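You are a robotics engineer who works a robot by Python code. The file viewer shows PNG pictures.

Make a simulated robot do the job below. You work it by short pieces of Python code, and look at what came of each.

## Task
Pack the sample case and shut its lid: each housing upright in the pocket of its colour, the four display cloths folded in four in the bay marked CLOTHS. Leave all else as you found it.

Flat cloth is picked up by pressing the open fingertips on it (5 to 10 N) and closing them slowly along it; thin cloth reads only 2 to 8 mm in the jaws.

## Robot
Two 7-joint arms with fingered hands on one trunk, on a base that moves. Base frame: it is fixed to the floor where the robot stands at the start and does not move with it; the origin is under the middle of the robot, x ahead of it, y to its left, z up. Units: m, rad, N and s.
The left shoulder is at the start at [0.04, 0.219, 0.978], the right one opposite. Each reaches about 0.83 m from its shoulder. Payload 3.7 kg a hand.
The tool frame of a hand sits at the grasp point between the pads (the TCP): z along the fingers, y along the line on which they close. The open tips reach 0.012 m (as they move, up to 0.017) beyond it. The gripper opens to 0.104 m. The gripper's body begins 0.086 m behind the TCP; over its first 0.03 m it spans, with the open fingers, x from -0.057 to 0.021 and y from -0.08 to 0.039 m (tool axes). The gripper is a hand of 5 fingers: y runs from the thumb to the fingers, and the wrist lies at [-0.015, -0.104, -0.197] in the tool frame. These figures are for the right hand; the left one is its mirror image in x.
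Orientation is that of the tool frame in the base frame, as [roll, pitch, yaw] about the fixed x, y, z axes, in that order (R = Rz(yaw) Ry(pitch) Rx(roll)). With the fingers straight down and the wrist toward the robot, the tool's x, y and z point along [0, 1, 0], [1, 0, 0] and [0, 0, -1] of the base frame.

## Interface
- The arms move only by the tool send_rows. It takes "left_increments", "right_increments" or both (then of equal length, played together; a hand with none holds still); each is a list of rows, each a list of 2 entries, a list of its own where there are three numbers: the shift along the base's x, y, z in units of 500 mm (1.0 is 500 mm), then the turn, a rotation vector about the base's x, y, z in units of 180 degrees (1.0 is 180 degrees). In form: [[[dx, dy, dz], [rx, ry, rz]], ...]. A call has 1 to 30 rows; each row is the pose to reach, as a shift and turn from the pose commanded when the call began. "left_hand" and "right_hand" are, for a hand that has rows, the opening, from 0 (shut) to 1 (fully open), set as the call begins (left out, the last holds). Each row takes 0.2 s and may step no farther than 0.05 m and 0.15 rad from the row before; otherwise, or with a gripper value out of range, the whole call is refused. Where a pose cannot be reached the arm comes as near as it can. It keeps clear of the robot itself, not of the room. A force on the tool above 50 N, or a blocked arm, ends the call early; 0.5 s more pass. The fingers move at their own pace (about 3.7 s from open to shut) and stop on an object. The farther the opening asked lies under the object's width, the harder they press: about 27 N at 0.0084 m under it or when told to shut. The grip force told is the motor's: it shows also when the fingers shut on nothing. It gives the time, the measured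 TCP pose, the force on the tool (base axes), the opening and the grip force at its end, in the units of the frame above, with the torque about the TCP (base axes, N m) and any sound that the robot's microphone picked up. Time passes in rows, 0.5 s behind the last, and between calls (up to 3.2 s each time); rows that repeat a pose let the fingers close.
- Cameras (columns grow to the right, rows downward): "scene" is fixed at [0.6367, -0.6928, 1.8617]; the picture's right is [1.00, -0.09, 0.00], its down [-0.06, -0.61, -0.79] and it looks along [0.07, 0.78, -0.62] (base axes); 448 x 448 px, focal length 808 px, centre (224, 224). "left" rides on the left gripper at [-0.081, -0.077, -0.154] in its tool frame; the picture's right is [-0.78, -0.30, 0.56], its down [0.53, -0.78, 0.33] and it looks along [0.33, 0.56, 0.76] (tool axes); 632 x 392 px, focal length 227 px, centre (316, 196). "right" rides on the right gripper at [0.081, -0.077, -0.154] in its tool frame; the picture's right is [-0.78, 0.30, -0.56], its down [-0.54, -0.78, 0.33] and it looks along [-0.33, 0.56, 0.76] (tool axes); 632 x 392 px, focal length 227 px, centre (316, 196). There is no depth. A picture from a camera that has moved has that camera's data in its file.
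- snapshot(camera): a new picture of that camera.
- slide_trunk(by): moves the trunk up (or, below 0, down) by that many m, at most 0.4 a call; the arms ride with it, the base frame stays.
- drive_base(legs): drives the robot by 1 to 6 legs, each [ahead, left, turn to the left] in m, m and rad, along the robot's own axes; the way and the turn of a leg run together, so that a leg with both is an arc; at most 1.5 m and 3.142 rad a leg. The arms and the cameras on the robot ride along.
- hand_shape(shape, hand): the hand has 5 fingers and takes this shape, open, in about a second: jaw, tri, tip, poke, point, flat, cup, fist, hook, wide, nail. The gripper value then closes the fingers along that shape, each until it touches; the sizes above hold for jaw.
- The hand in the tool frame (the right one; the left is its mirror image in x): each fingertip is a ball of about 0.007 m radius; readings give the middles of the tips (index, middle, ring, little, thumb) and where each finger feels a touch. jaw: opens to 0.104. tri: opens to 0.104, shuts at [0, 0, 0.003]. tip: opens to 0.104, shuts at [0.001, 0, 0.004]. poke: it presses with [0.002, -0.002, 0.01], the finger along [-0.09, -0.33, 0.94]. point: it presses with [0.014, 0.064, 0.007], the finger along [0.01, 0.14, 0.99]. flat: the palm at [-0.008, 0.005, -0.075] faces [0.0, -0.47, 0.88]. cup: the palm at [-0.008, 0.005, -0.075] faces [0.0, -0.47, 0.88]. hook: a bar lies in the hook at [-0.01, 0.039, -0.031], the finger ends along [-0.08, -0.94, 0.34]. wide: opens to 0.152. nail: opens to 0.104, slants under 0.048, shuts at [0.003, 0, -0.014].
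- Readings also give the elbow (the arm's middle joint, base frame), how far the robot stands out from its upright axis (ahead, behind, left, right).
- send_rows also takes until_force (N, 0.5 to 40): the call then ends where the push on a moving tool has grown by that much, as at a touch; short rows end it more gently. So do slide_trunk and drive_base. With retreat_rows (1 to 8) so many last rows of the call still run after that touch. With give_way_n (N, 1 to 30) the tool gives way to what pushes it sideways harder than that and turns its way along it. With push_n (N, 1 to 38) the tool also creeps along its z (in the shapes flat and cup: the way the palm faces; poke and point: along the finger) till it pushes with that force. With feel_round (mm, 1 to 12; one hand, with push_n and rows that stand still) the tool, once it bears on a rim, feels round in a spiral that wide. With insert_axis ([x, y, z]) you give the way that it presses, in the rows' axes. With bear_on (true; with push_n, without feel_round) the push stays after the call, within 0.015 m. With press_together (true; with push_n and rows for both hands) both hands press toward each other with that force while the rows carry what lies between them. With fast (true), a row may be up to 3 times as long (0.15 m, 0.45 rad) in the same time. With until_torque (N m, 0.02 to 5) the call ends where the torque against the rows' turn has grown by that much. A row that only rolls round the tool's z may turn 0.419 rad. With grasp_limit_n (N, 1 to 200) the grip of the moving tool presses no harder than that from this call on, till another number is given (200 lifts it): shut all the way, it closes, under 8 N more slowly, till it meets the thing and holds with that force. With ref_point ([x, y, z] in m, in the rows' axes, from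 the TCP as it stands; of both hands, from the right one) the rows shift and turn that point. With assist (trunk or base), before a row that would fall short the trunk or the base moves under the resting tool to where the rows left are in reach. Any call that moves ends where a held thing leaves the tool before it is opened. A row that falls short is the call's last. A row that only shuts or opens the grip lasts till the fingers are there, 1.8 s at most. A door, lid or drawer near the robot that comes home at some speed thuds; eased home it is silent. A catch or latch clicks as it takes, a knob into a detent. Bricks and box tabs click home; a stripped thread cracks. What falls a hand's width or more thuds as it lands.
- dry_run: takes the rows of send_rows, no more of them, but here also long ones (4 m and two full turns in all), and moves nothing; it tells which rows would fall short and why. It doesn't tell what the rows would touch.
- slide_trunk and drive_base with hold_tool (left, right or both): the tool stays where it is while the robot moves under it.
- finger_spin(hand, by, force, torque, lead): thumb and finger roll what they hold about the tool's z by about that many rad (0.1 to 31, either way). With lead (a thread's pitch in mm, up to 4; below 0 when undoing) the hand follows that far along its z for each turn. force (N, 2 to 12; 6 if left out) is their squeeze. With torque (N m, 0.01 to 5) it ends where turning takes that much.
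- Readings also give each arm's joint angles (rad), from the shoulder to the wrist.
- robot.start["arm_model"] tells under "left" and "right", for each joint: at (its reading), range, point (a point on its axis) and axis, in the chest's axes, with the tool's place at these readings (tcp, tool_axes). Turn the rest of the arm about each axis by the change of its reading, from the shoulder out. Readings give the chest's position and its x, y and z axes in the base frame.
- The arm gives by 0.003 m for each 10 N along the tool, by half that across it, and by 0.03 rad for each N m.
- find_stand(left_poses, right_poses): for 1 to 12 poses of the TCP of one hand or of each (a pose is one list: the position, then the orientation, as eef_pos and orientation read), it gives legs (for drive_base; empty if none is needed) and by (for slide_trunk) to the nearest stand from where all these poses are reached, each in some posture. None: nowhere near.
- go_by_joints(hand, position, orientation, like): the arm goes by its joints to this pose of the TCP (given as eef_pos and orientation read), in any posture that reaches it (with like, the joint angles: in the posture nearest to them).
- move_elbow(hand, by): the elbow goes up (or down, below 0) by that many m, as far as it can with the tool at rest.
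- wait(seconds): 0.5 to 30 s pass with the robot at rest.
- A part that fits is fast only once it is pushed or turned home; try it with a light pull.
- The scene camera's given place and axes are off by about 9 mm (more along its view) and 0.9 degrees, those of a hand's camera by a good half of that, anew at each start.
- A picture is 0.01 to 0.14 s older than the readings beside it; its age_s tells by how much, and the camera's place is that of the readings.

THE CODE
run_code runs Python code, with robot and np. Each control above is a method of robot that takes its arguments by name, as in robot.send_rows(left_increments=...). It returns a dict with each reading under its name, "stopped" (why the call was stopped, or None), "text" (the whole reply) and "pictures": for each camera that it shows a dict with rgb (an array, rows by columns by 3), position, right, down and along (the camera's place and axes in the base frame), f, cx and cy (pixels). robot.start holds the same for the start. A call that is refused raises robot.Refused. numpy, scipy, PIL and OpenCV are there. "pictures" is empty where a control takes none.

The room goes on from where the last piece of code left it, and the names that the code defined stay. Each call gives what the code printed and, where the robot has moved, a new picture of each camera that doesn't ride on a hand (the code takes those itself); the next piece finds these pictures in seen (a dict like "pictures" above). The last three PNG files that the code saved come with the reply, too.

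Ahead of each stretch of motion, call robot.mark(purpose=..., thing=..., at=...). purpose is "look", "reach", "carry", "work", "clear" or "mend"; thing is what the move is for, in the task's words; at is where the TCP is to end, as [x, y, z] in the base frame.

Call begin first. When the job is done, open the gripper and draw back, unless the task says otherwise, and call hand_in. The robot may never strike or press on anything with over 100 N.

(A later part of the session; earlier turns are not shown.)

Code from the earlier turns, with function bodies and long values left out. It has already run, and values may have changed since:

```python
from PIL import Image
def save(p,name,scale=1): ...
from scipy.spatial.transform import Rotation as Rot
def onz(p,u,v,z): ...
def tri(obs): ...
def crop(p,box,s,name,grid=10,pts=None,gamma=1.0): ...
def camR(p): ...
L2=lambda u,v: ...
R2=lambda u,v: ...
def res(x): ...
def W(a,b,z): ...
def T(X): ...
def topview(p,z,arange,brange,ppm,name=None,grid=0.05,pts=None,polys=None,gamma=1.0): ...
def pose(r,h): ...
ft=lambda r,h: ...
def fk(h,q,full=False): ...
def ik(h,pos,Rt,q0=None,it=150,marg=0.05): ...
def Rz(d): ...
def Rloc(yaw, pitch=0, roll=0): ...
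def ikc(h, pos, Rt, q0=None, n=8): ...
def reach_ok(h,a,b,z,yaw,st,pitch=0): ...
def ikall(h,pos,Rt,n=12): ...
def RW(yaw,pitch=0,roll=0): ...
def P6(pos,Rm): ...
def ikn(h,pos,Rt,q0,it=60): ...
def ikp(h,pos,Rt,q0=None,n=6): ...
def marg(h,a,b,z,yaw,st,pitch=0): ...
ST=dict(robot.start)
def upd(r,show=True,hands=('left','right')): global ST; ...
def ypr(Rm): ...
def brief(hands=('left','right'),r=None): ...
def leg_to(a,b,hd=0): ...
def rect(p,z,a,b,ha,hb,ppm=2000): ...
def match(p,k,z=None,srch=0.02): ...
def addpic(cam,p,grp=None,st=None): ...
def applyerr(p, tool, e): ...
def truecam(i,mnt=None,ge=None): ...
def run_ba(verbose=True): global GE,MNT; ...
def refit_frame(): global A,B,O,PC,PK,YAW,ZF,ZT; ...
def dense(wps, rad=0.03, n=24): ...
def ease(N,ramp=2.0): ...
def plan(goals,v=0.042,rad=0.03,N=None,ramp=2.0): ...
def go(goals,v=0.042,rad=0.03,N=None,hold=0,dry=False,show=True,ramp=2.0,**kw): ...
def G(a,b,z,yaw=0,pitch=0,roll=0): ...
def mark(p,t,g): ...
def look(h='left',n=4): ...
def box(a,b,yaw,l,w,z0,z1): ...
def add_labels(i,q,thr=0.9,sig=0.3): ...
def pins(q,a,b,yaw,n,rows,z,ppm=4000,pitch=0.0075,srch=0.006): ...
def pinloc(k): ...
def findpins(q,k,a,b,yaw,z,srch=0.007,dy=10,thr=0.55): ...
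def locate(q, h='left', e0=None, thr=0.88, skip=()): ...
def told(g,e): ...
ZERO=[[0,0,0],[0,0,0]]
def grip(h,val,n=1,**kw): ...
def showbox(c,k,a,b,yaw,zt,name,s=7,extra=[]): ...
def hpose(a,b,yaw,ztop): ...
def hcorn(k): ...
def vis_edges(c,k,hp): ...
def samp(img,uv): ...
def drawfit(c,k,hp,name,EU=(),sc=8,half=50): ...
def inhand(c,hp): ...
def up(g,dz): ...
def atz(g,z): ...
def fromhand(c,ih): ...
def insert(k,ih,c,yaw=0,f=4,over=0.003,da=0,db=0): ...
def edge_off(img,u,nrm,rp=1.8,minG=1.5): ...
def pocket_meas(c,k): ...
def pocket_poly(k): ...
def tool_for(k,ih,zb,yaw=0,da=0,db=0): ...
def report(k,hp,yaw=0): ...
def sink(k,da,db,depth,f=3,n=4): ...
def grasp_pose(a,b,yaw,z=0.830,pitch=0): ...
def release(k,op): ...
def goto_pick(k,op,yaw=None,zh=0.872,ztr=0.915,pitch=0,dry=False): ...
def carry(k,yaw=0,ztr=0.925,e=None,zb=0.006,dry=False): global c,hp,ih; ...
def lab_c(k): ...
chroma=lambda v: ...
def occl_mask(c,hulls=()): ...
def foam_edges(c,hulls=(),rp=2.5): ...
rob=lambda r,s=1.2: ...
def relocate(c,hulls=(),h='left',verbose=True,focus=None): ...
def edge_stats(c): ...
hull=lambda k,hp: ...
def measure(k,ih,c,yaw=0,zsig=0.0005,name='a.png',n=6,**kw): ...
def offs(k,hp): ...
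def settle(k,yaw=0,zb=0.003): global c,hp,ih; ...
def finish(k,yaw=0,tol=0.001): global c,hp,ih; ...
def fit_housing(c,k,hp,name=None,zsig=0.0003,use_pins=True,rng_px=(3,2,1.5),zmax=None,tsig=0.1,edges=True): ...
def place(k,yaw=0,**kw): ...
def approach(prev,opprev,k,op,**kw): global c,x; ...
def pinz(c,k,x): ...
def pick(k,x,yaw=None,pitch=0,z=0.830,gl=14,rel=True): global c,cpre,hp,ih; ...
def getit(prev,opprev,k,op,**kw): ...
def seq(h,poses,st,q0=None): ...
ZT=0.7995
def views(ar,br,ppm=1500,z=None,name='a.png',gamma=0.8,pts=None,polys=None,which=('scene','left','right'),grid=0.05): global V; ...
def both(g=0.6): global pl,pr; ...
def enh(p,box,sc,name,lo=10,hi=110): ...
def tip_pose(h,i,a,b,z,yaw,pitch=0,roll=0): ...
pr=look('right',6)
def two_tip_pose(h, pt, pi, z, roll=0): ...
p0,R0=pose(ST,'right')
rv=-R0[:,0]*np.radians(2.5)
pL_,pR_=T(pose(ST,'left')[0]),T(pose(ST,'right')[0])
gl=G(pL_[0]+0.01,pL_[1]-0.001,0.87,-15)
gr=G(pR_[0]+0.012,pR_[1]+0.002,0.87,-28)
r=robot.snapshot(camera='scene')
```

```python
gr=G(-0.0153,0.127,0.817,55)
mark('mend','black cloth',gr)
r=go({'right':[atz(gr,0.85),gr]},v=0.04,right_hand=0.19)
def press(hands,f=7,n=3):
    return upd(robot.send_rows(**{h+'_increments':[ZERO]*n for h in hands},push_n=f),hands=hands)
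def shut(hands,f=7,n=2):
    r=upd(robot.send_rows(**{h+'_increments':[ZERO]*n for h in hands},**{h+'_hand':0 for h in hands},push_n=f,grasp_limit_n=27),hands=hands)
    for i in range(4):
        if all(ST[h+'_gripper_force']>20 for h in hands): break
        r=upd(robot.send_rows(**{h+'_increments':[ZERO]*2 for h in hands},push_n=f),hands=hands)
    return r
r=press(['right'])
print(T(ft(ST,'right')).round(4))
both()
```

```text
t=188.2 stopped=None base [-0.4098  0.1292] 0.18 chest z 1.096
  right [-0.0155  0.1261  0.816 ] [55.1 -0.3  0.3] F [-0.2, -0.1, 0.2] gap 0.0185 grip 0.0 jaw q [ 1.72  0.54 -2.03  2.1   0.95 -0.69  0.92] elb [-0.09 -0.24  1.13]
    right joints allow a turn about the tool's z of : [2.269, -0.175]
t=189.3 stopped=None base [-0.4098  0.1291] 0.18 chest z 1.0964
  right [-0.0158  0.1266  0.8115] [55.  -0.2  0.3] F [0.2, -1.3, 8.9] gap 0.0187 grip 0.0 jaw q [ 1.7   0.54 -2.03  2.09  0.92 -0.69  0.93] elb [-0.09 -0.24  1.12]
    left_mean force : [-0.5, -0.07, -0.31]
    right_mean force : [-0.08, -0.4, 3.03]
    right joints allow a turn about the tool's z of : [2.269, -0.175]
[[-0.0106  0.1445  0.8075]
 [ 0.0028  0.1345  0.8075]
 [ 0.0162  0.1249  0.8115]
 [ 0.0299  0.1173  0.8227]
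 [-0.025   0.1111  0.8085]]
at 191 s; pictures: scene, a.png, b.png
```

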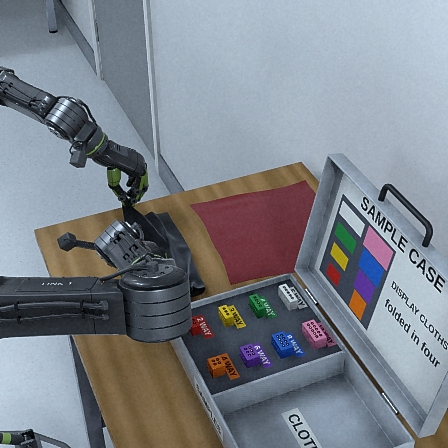

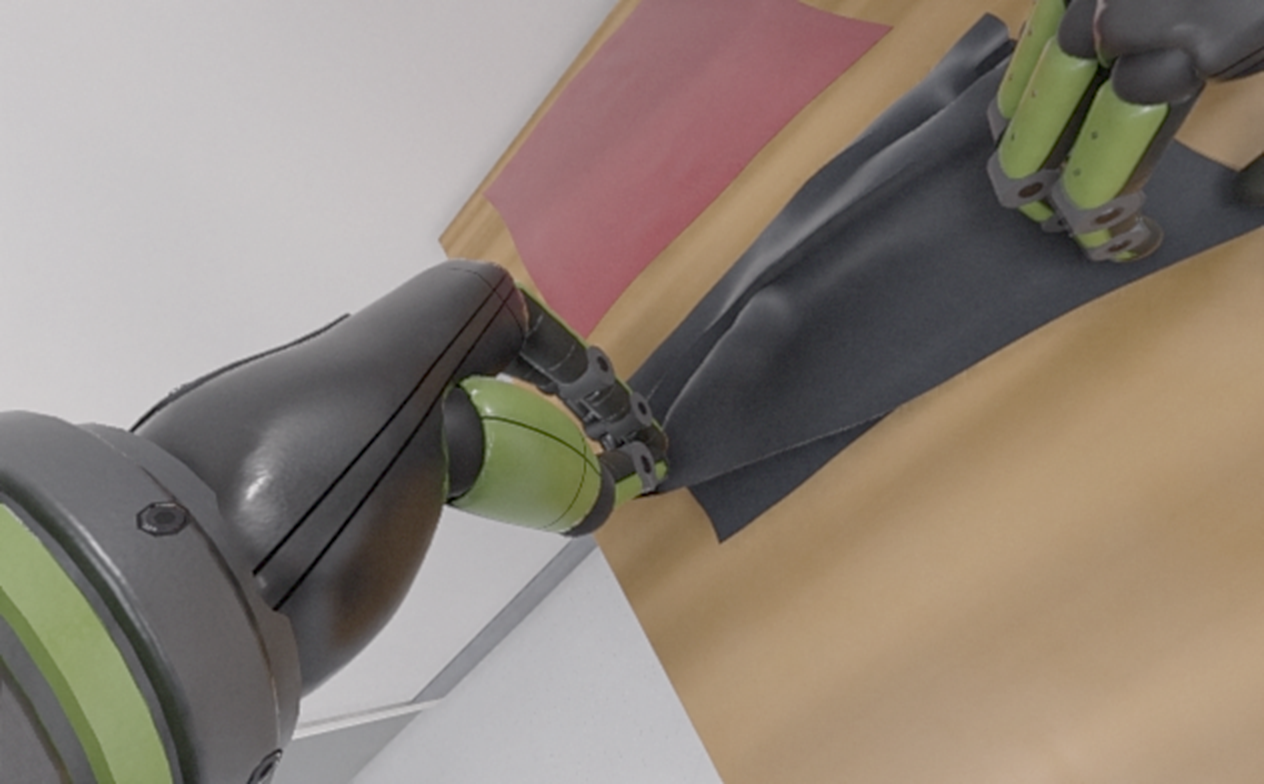

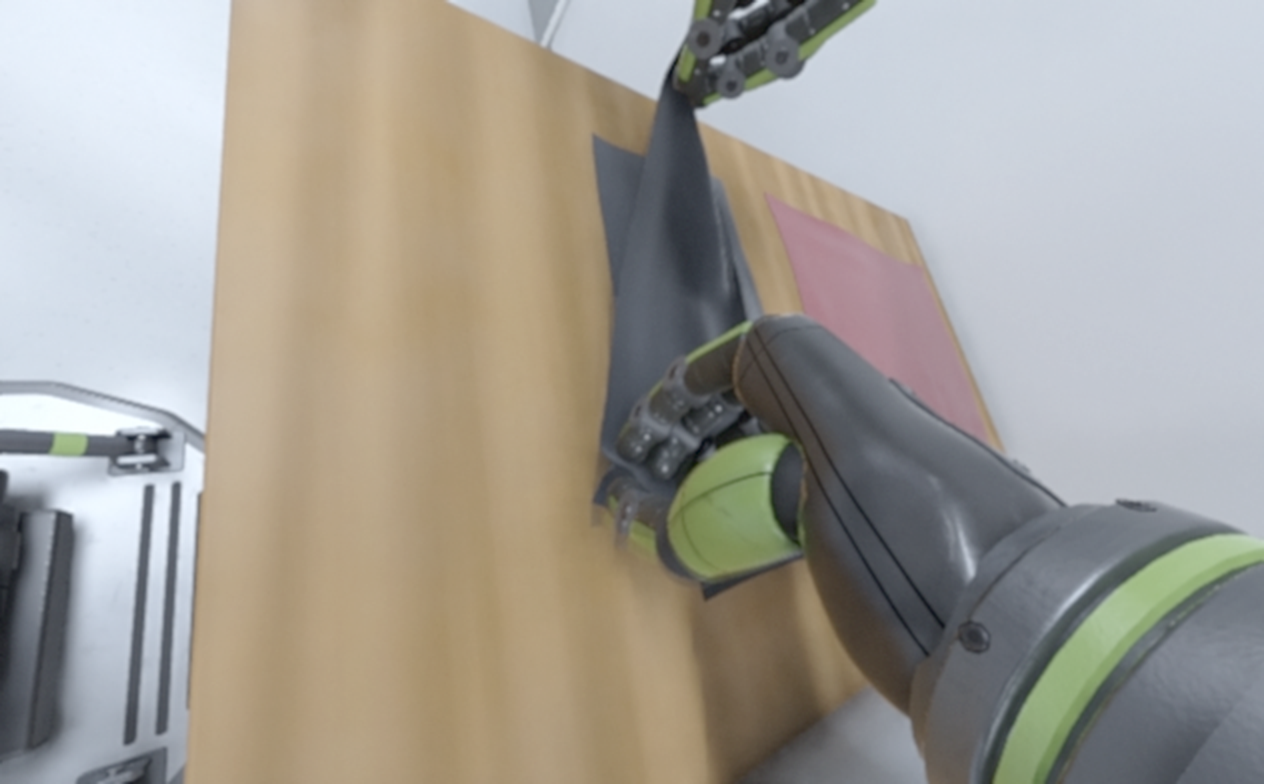

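```python
r=shut(['right'])
print(T(ft(ST,'right')).round(4))
pR_=T(pose(ST,'right')[0])
if ST['right_gripper_force']>20:
    goals={'left':[G(0.05,0.315,0.885,-15)],'right':[G(0.02,0.115,0.87,50)]}
    mark('mend','black cloth',goals['right'][-1])
    r=go(goals,v=0.018)
both()
```

```text
t=192.1 stopped=None base [-0.4098  0.1291] 0.18 chest z 1.0963
  right [-0.0146  0.1273  0.8098] [55.   0.2  0.3] F [0.9, 1.5, 9.0] gap 0.0033 grip 26.8 jaw q [ 1.69  0.54 -2.03  2.09  0.91 -0.69  0.93] elb [-0.09 -0.24  1.12]
    left_mean force : [-0.53, -0.37, -0.4]
    right_mean force : [0.92, 0.26, 8.17]
    right joints allow a turn about the tool's z of : [2.269, -0.349]
[[-0.0172  0.1388  0.8072]
 [-0.0045  0.1231  0.8091]
 [ 0.0097  0.1149  0.8093]
 [ 0.0235  0.1077  0.8214]
 [-0.0153  0.1273  0.812 ]]
t=192.8 stopped=stopped in row 1 (right hand): the held thing left the tool; the commanded pose is now the measured one base [-0.4098  0.1291] 0.18 chest z 1.0961
  left [0.0367 0.322  0.8661] [-15.1  -0.5   0. ] F [-0.3, 0.2, -0.4] gap 0.0 grip 26.8 jaw q [ 1.35  1.07 -1.44  2.2   0.95 -1.19  0.95] elb [-0.21  0.62  1.06]
  right [-0.0136  0.1255  0.8081] [54.6 -0.3  0.3] F [0.0, -0.2, 0.2] gap 0.0009 grip 27.4 jaw q [ 1.69  0.54 -2.03  2.09  0.92 -0.7   0.94] elb [-0.09 -0.24  1.12]
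    left joints allow a turn about the tool's z of : [3.665, -2.094]
    right joints allow a turn about the tool's z of : [2.269, -0.175]
    stopped in row 1 (right hand) : the held thing left the tool; the commanded pose is now the measured one
at 193 s; pictures: scene, a.png, b.png
```

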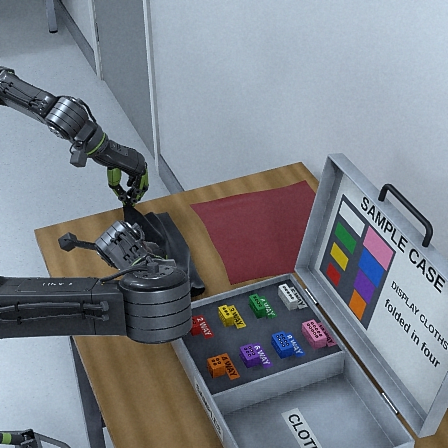

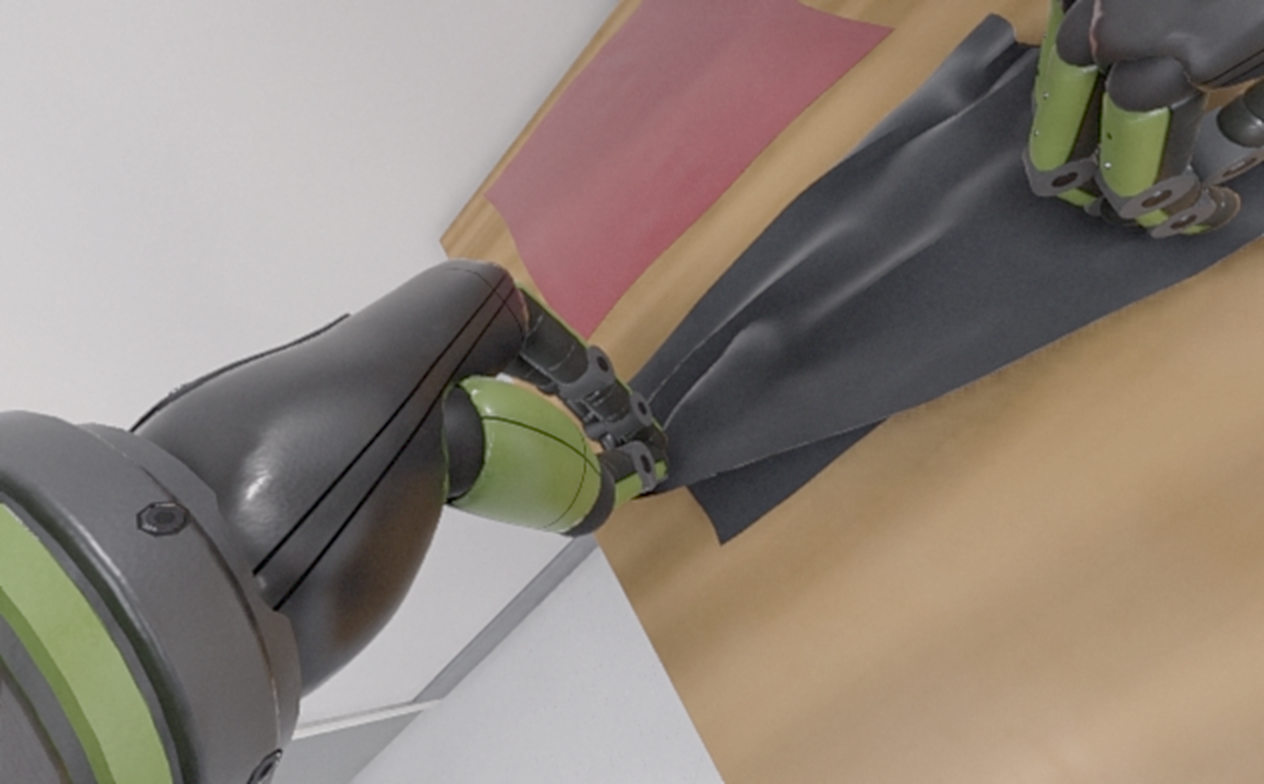

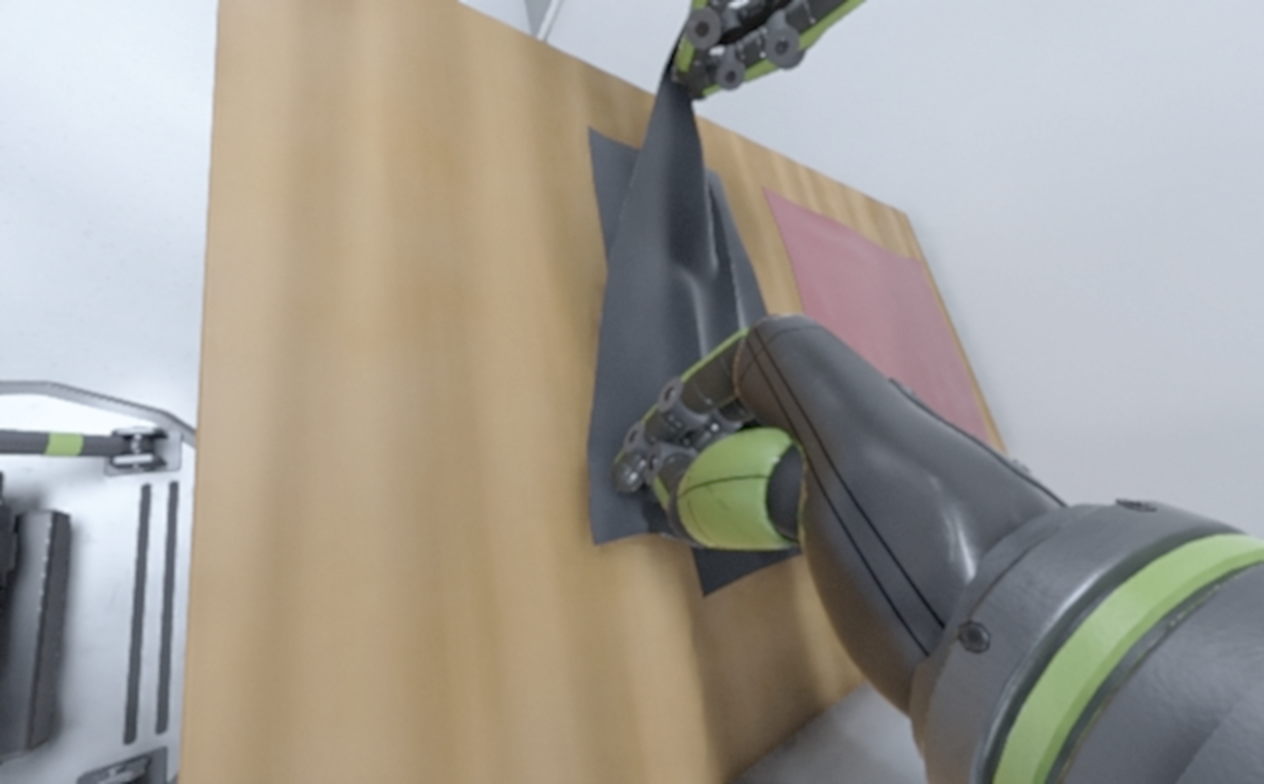

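```python
import inspect
brief()
both()
s=look('scene',4)
save(s['rgb'],'c.png') if False else None
```

```text
t=192.8 stopped=stopped in row 1 (right hand): the held thing left the tool; the commanded pose is now the measured one base [-0.4098  0.1291] 0.18 chest z 1.0961
  left [0.0367 0.322  0.8661] [-15.1  -0.5   0. ] F [-0.3, 0.2, -0.4] gap 0.0 grip 26.8 jaw q [ 1.35  1.07 -1.44  2.2   0.95 -1.19  0.95] elb [-0.21  0.62  1.06]
  right [-0.0136  0.1255  0.8081] [54.6 -0.3  0.3] F [0.0, -0.2, 0.2] gap 0.0009 grip 27.4 jaw q [ 1.69  0.54 -2.03  2.09  0.92 -0.7   0.94] elb [-0.09 -0.24  1.12]
    left joints allow a turn about the tool's z of : [3.665, -2.094]
    right joints allow a turn about the tool's z of : [2.269, -0.175]
    left_mean force : [-0.53, -0.37, -0.4]
    left_touch : [[-0.0005, 0.0143, 0.0036], None, None, None, [0.0006, -0.0184, 0.0024]]
    right_mean force : [0.92, 0.26, 8.17]
    stopped in row 5 (left hand) : the force on the tool changed by as much as was asked; the commanded pose now lies on the row's line, as far along as the tool got
    stopped in row 3 (left hand) : the force on the tool changed by as much as was asked; the commanded pose now lies on the row's line, as far along as the tool got
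    stopped in row 3 (right hand) : the force on the tool changed by as much as was asked; the commanded pose now lies on the row's line, as far along as the tool got
    right_touch : [None, None, None, None, [0.0025, -0.019, 0.0141]]
    stopped in row 1 (right hand) : the held thing left the tool; the commanded pose is now the measured one
at 193 s; pictures: a.png, b.png
```

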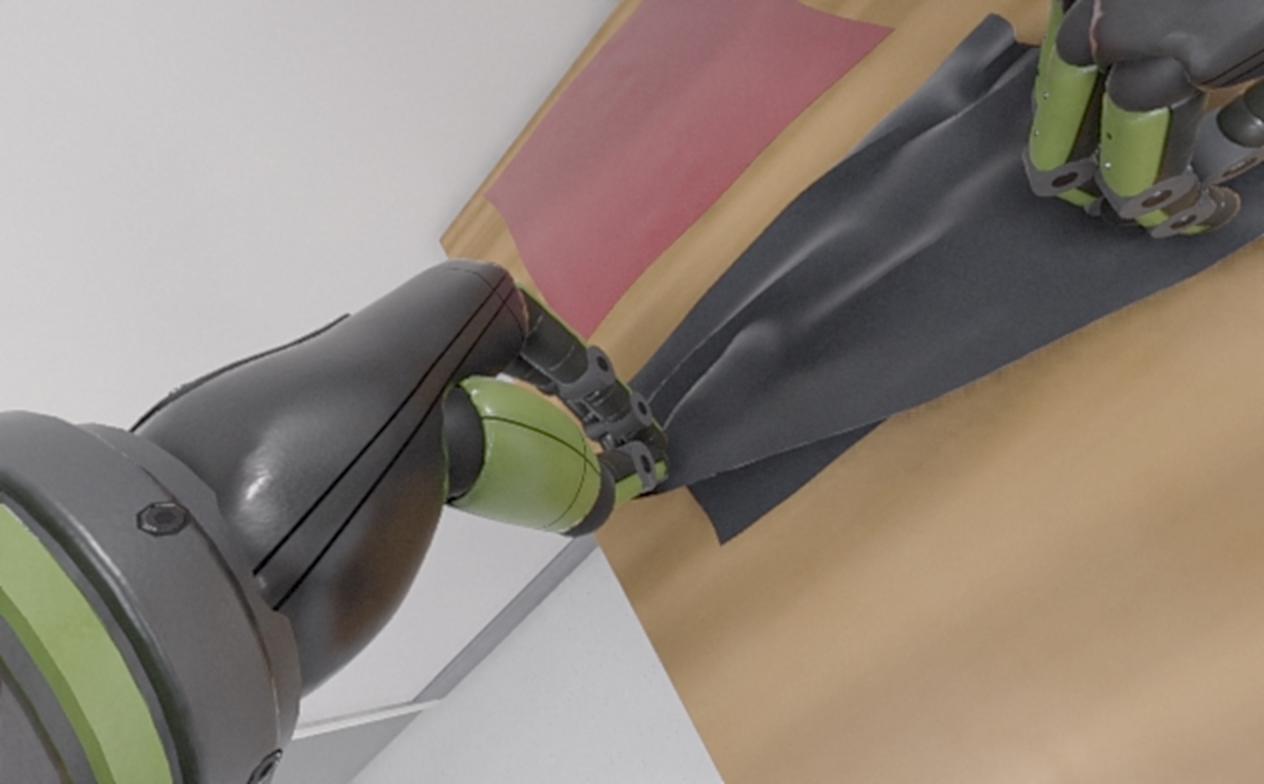

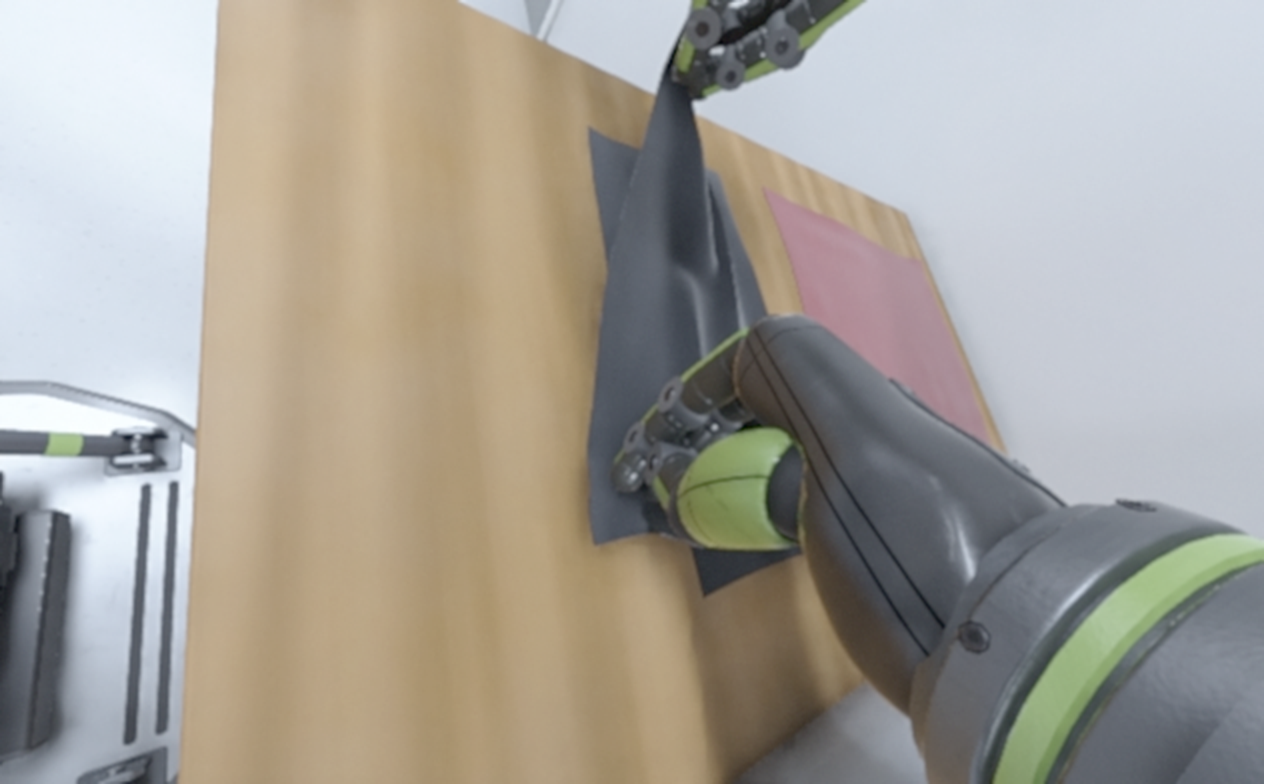

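```python
views((-0.12,0.22),(0.0,0.40),ppm=1500,name='a.png',gamma=0.6)
sc=V['scene']
Image.fromarray(sc['rgb'].astype(np.uint8)).resize((1120,1120),Image.LANCZOS).save('b.png')
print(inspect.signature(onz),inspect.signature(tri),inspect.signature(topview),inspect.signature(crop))
for (u,v) in [(594,545),(704,595),(588,127),(640,150),(609,258),(590,430)]:
    print((u,v),np.round(T(onz(pr,(u/2,v/2),ZT+0.002)),4) if True else '')
print(np.round([T(x) for x in ft(ST,'right')],4))
print(ST['right_fingertips'])
```

```text
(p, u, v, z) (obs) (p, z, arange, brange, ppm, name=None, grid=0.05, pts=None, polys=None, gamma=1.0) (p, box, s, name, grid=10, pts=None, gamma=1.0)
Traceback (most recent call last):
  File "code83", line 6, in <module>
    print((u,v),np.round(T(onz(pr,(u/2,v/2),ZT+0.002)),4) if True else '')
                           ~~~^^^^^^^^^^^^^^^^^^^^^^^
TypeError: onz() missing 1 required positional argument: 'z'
at 193 s; pictures: a.png, b.png
```

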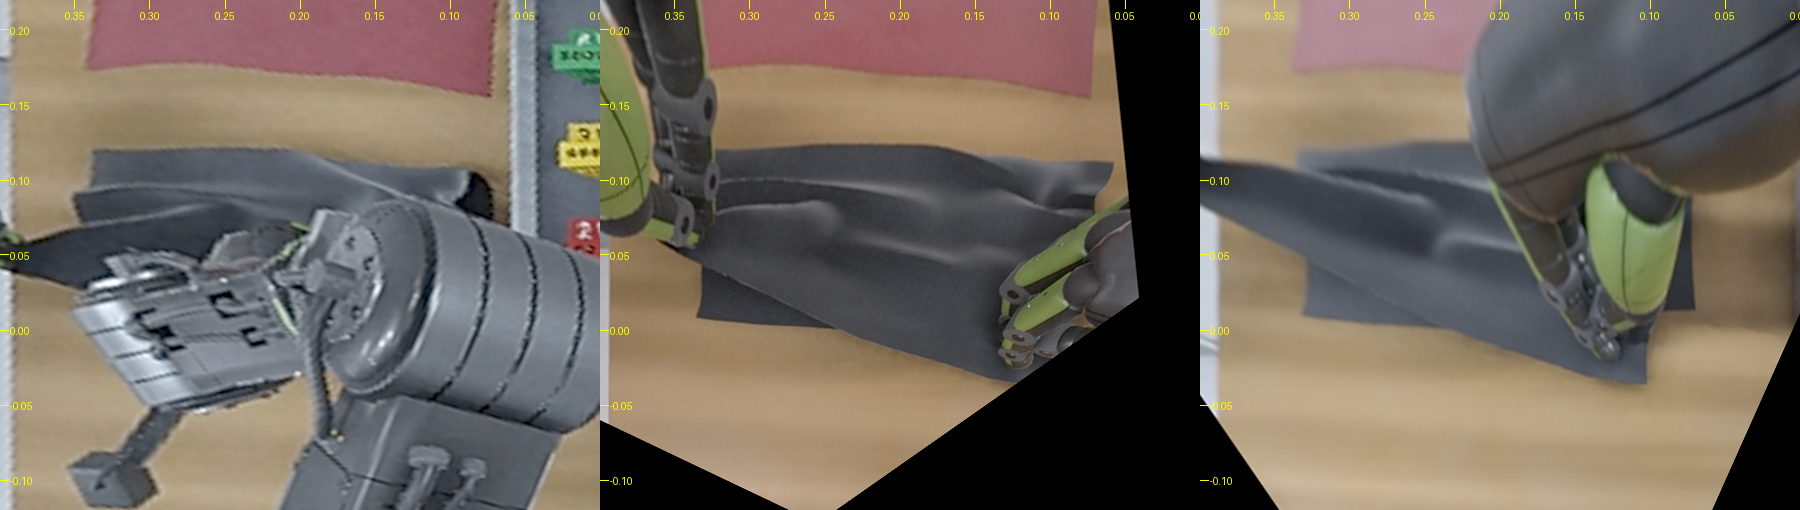

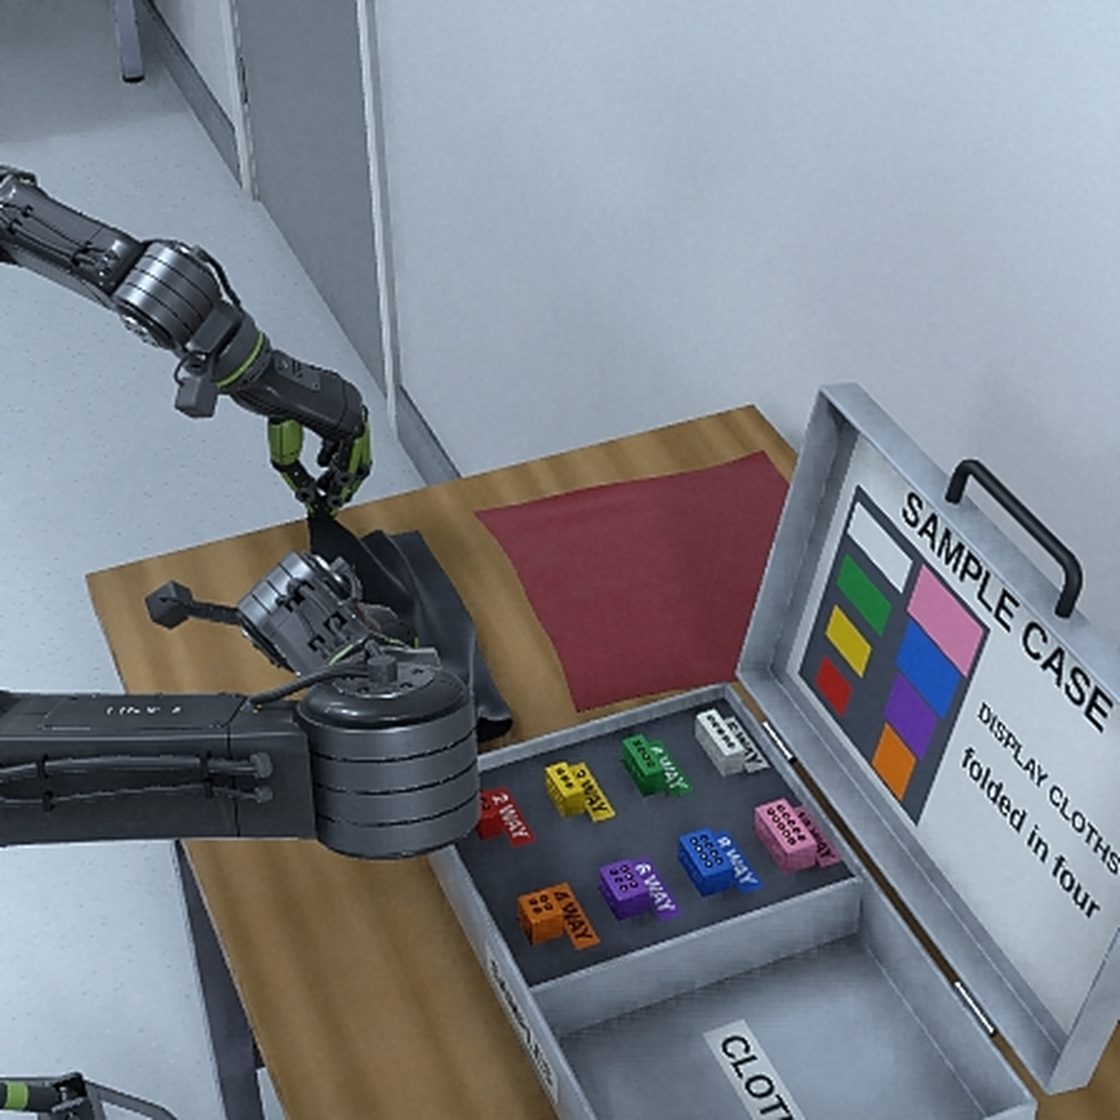

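```python
g=up(pose(ST,'right'),0.025)
mark('mend','black cloth',g)
go({'right':[g]},v=0.012)
both()
print(np.round([T(x) for x in ft(ST,'right')],4))
print(ST['right_fingertips'], ST.get('right_touch'))
```

```text
t=194.5 stopped=None base [-0.4098  0.1291] 0.18 chest z 1.0961
  right [-0.0139  0.1259  0.833 ] [54.6 -0.2  0.3] F [-0.1, 0.1, 0.1] gap 0.0 grip 2.8 jaw q [ 1.76  0.55 -2.01  2.11  1.   -0.71  0.91] elb [-0.09 -0.24  1.14]
    right joints allow a turn about the tool's z of : [2.269, -0.175]
[[-0.0184  0.1335  0.8327]
 [-0.0015  0.1228  0.8298]
 [ 0.011   0.1134  0.8323]
 [ 0.0227  0.1064  0.8446]
 [-0.0042  0.1359  0.837 ]]
[[0.0081, 0.0036, 0.0003], [-0.0118, 0.0047, 0.0031], [-0.0275, 0.0043, 0.0005], [-0.041, 0.0053, -0.0118], [-0.002, 0.0138, -0.0041]] [None, None, None, None, [0.0025, -0.019, 0.0141]]
at 194 s; pictures: scene, a.png, b.png
```

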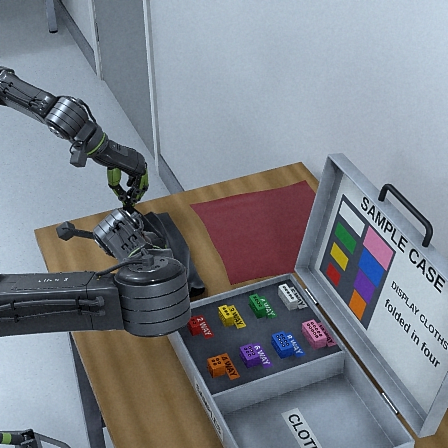

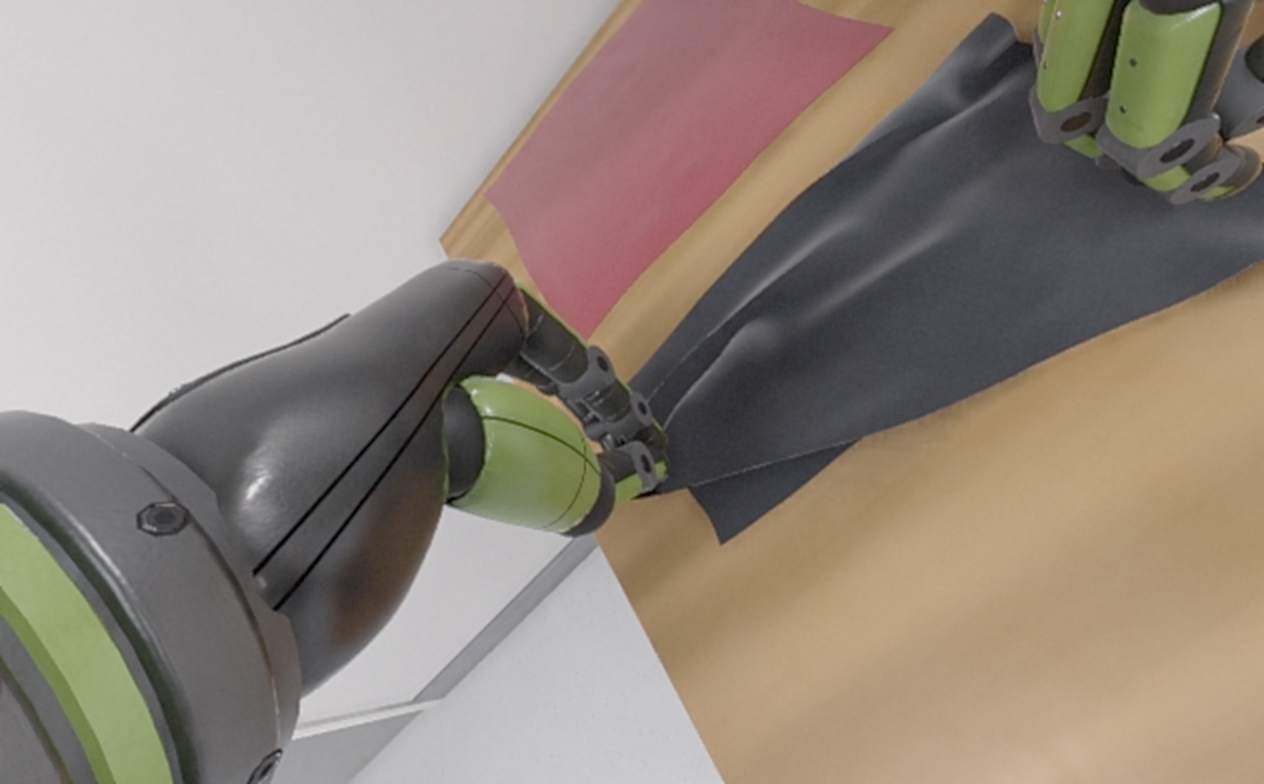

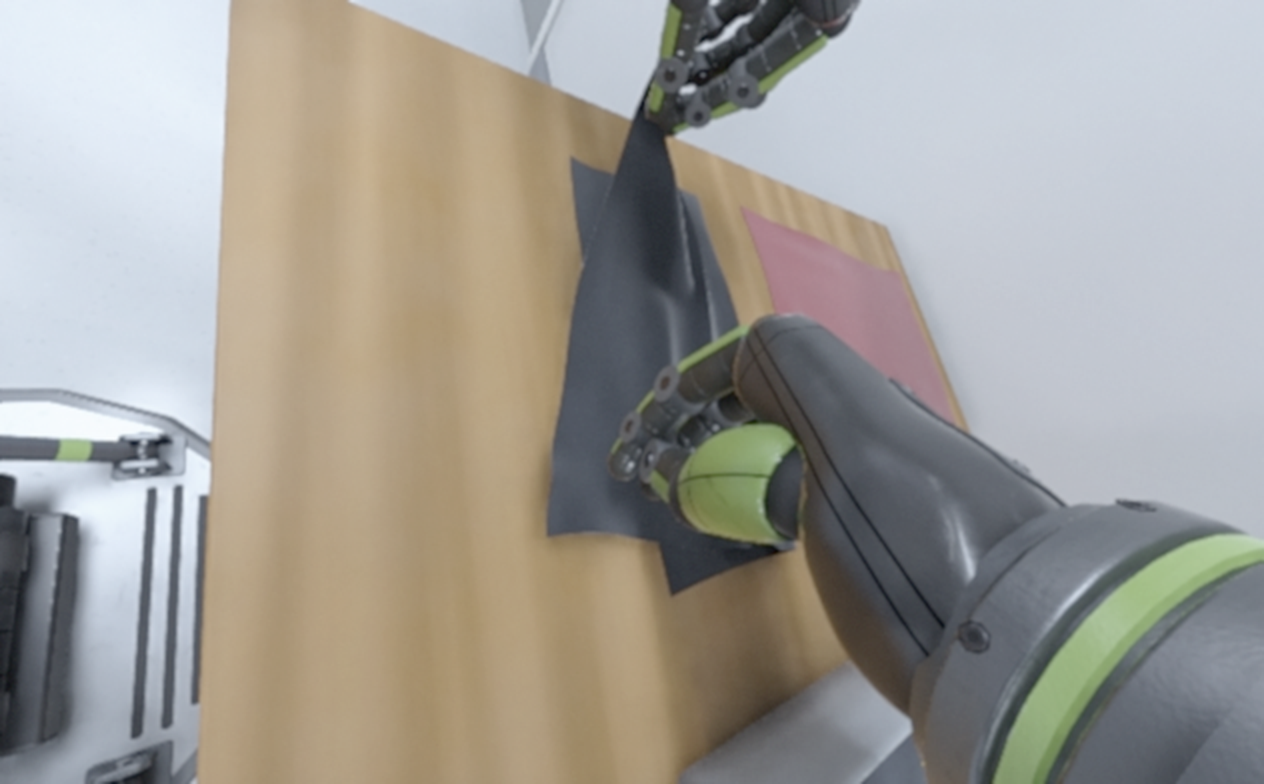

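```python
print('left tips',ST['left_fingertips'])
for (u,v) in [(548,536),(672,594),(571,157),(658,541),(552,450),(575,300)]:
    print((u,v),np.round(T(onz(pr,u/2,v/2,ZT+0.002)),4))
g=G(-0.010,0.139,0.824,74)
mark('reach','black cloth',G(-0.010,0.139,0.812,74))
go({'right':[g]},v=0.02,N=6,hold=2,right_hand=0.36)
print(ST['right_fingertips']);print(np.round([T(x) for x in ft(ST,'right')],4))
both()
views((-0.08,0.16),(0.03,0.36),ppm=2200,name='c.png',gamma=0.6,which=('left','right'),pts=[W(*T(x)[:2],ZT) for x in ft(ST,'right')])
```

```text
left tips [[-0.0057, 0.0027, 0.0032], [0.0064, 0.0016, 0.0037], [0.0274, 0.0001, 0.0002], [0.0418, 0.0012, -0.0136], [-0.0027, -0.0057, 0.0016]]
(548, 536) [-0.0442  0.1099  0.8015]
(672, 594) [0.0144 0.0711 0.8015]
(571, 157) [0.0099 0.3319 0.8015]
(658, 541) [0.0129 0.0963 0.8015]
(552, 450) [-0.0358  0.1471  0.8015]
(575, 300) [-0.0076  0.2286  0.8015]
t=196.4 stopped=None base [-0.4098  0.1291] 0.18 chest z 1.0964
  right [-0.0096  0.1386  0.8243] [73.9 -0.2 -0.1] F [0.2, -0.2, 0.3] gap 0.0361 grip 0.1 jaw q [ 1.82  0.48 -2.12  1.96  1.44 -0.45  0.26] elb [-0.09 -0.22  1.16]
    left_mean force : [-0.41, 0.06, -0.17]
    right_mean force : [0.0, -0.15, 0.08]
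    right joints allow a turn about the tool's z of : [0.0, 0.0]
[[0.006, 0.0259, 0.0048], [-0.0114, 0.0264, 0.0039], [-0.0274, 0.0263, 0.0002], [-0.0427, 0.0276, -0.0132], [-0.0011, -0.0269, 0.0028]]
[[-0.0082  0.1651  0.8194]
 [ 0.0087  0.1608  0.8203]
 [ 0.024   0.1563  0.8241]
 [ 0.0391  0.1533  0.8375]
 [-0.016   0.1124  0.8216]]
at 196 s; pictures: scene, a.png, b.png, c.png
```

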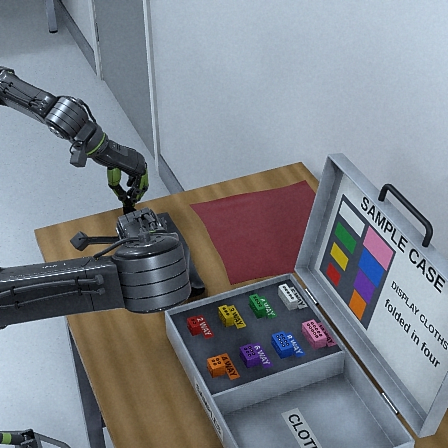

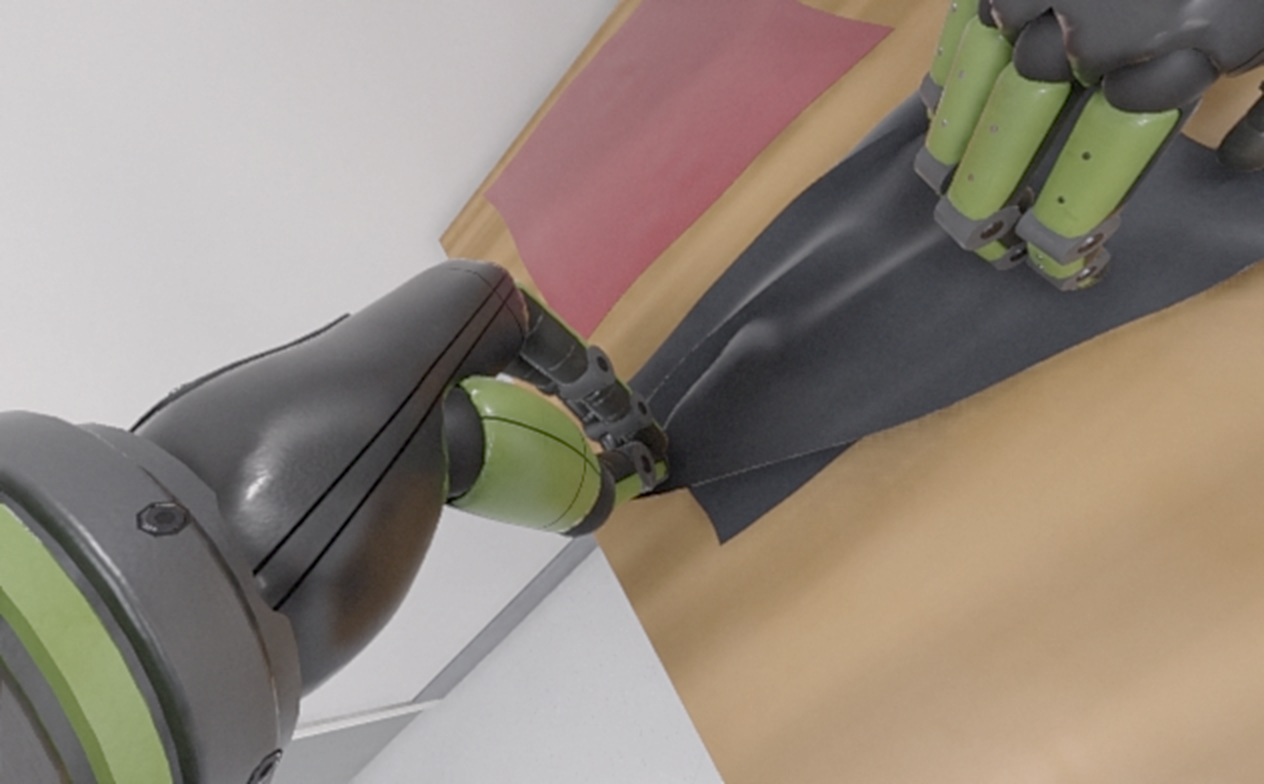

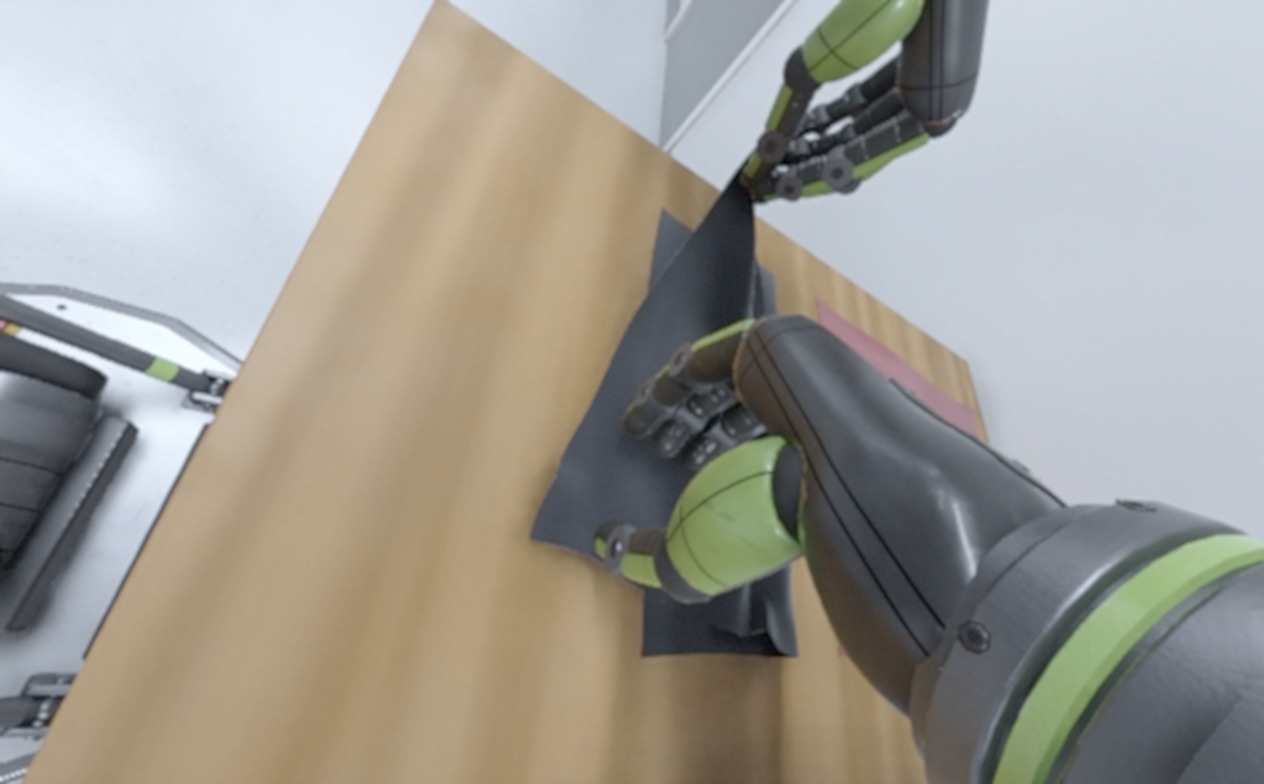

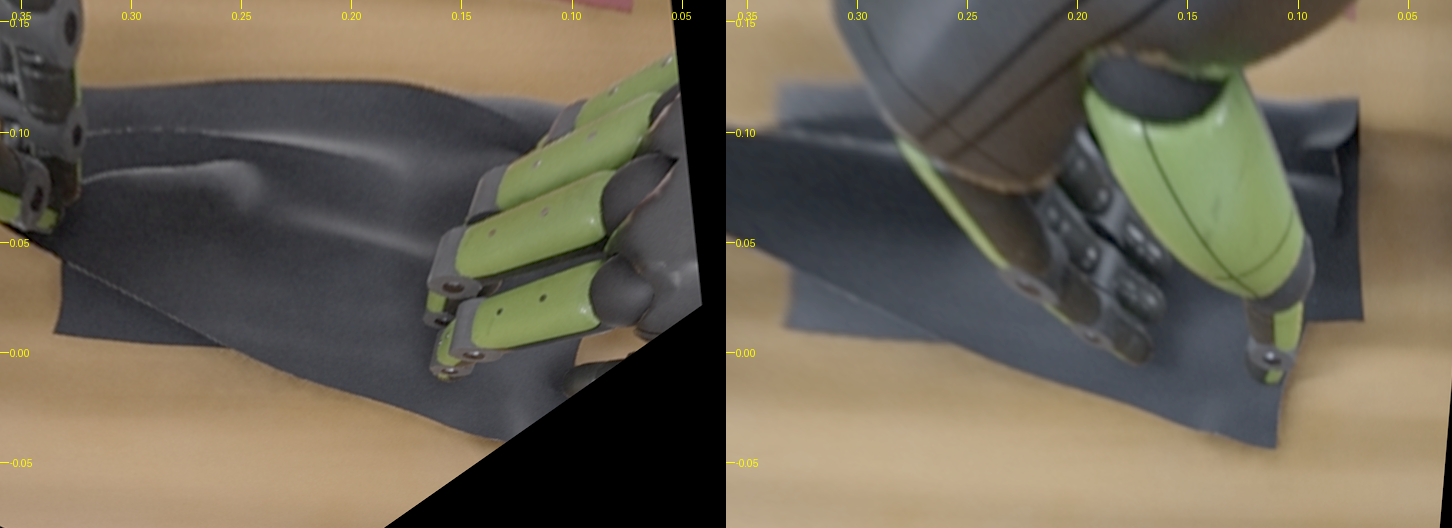

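```python
g=G(-0.014,0.148,0.8145,74)
go({'right':[g]},N=3)
press(['right'],6,3)
print(ST['right_fingertips'],ST.get('right_touch'))
shut(['right'],6)
print(ST['right_fingertips'],ST.get('right_touch'))
both()
```

```text
t=197.3 stopped=None base [-0.4098  0.1292] 0.18 chest z 1.0964
  right [-0.0143  0.1482  0.8144] [73.9  0.2  0. ] F [0.2, -0.2, 0.2] gap 0.0361 grip 0.0 jaw q [ 1.79  0.45 -2.12  1.96  1.35 -0.45  0.34] elb [-0.08 -0.21  1.15]
    right joints allow a turn about the tool's z of : [0.0, 0.0]
t=198.4 stopped=None base [-0.4098  0.1291] 0.18 chest z 1.0965
  right [-0.0141  0.1486  0.8118] [73.8  0.2 -0.1] F [0.5, -1.0, 6.5] gap 0.037 grip 0.0 jaw q [ 1.78  0.45 -2.12  1.96  1.34 -0.45  0.35] elb [-0.08 -0.21  1.15]
    left_mean force : [-0.43, 0.08, -0.16]
    right_mean force : [0.49, -0.72, 4.3]
    right joints allow a turn about the tool's z of : [0.0, 0.0]
[[0.006, 0.0259, 0.0048], [-0.0114, 0.0264, 0.0039], [-0.0274, 0.0263, 0.0002], [-0.0427, 0.0276, -0.0132], [-0.0014, -0.0276, 0.0033]] [None, None, None, None, [0.0025, -0.019, 0.0141]]
t=201.2 stopped=None base [-0.4098  0.1291] 0.18 chest z 1.0965
  right [-0.0136  0.1485  0.8125] [73.9  0.3 -0.1] F [-0.5, -1.3, 9.5] gap 0.0 grip 27.1 jaw q [ 1.78  0.45 -2.12  1.96  1.35 -0.44  0.34] elb [-0.08 -0.21  1.15]
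    left_mean force : [-0.4, 0.12, -0.15]
    right_mean force : [0.44, -0.61, 5.19]
    right joints allow a turn about the tool's z of : [0.0, 0.0]
[[0.0081, 0.0052, 0.005], [-0.0075, 0.0031, 0.0058], [-0.0275, -0.0008, 0.0015], [-0.0433, 0.0002, -0.0121], [0.0007, -0.0052, 0.0041]] [None, None, None, None, [0.0025, -0.019, 0.0141]]
at 202 s; pictures: scene, a.png, b.png
```

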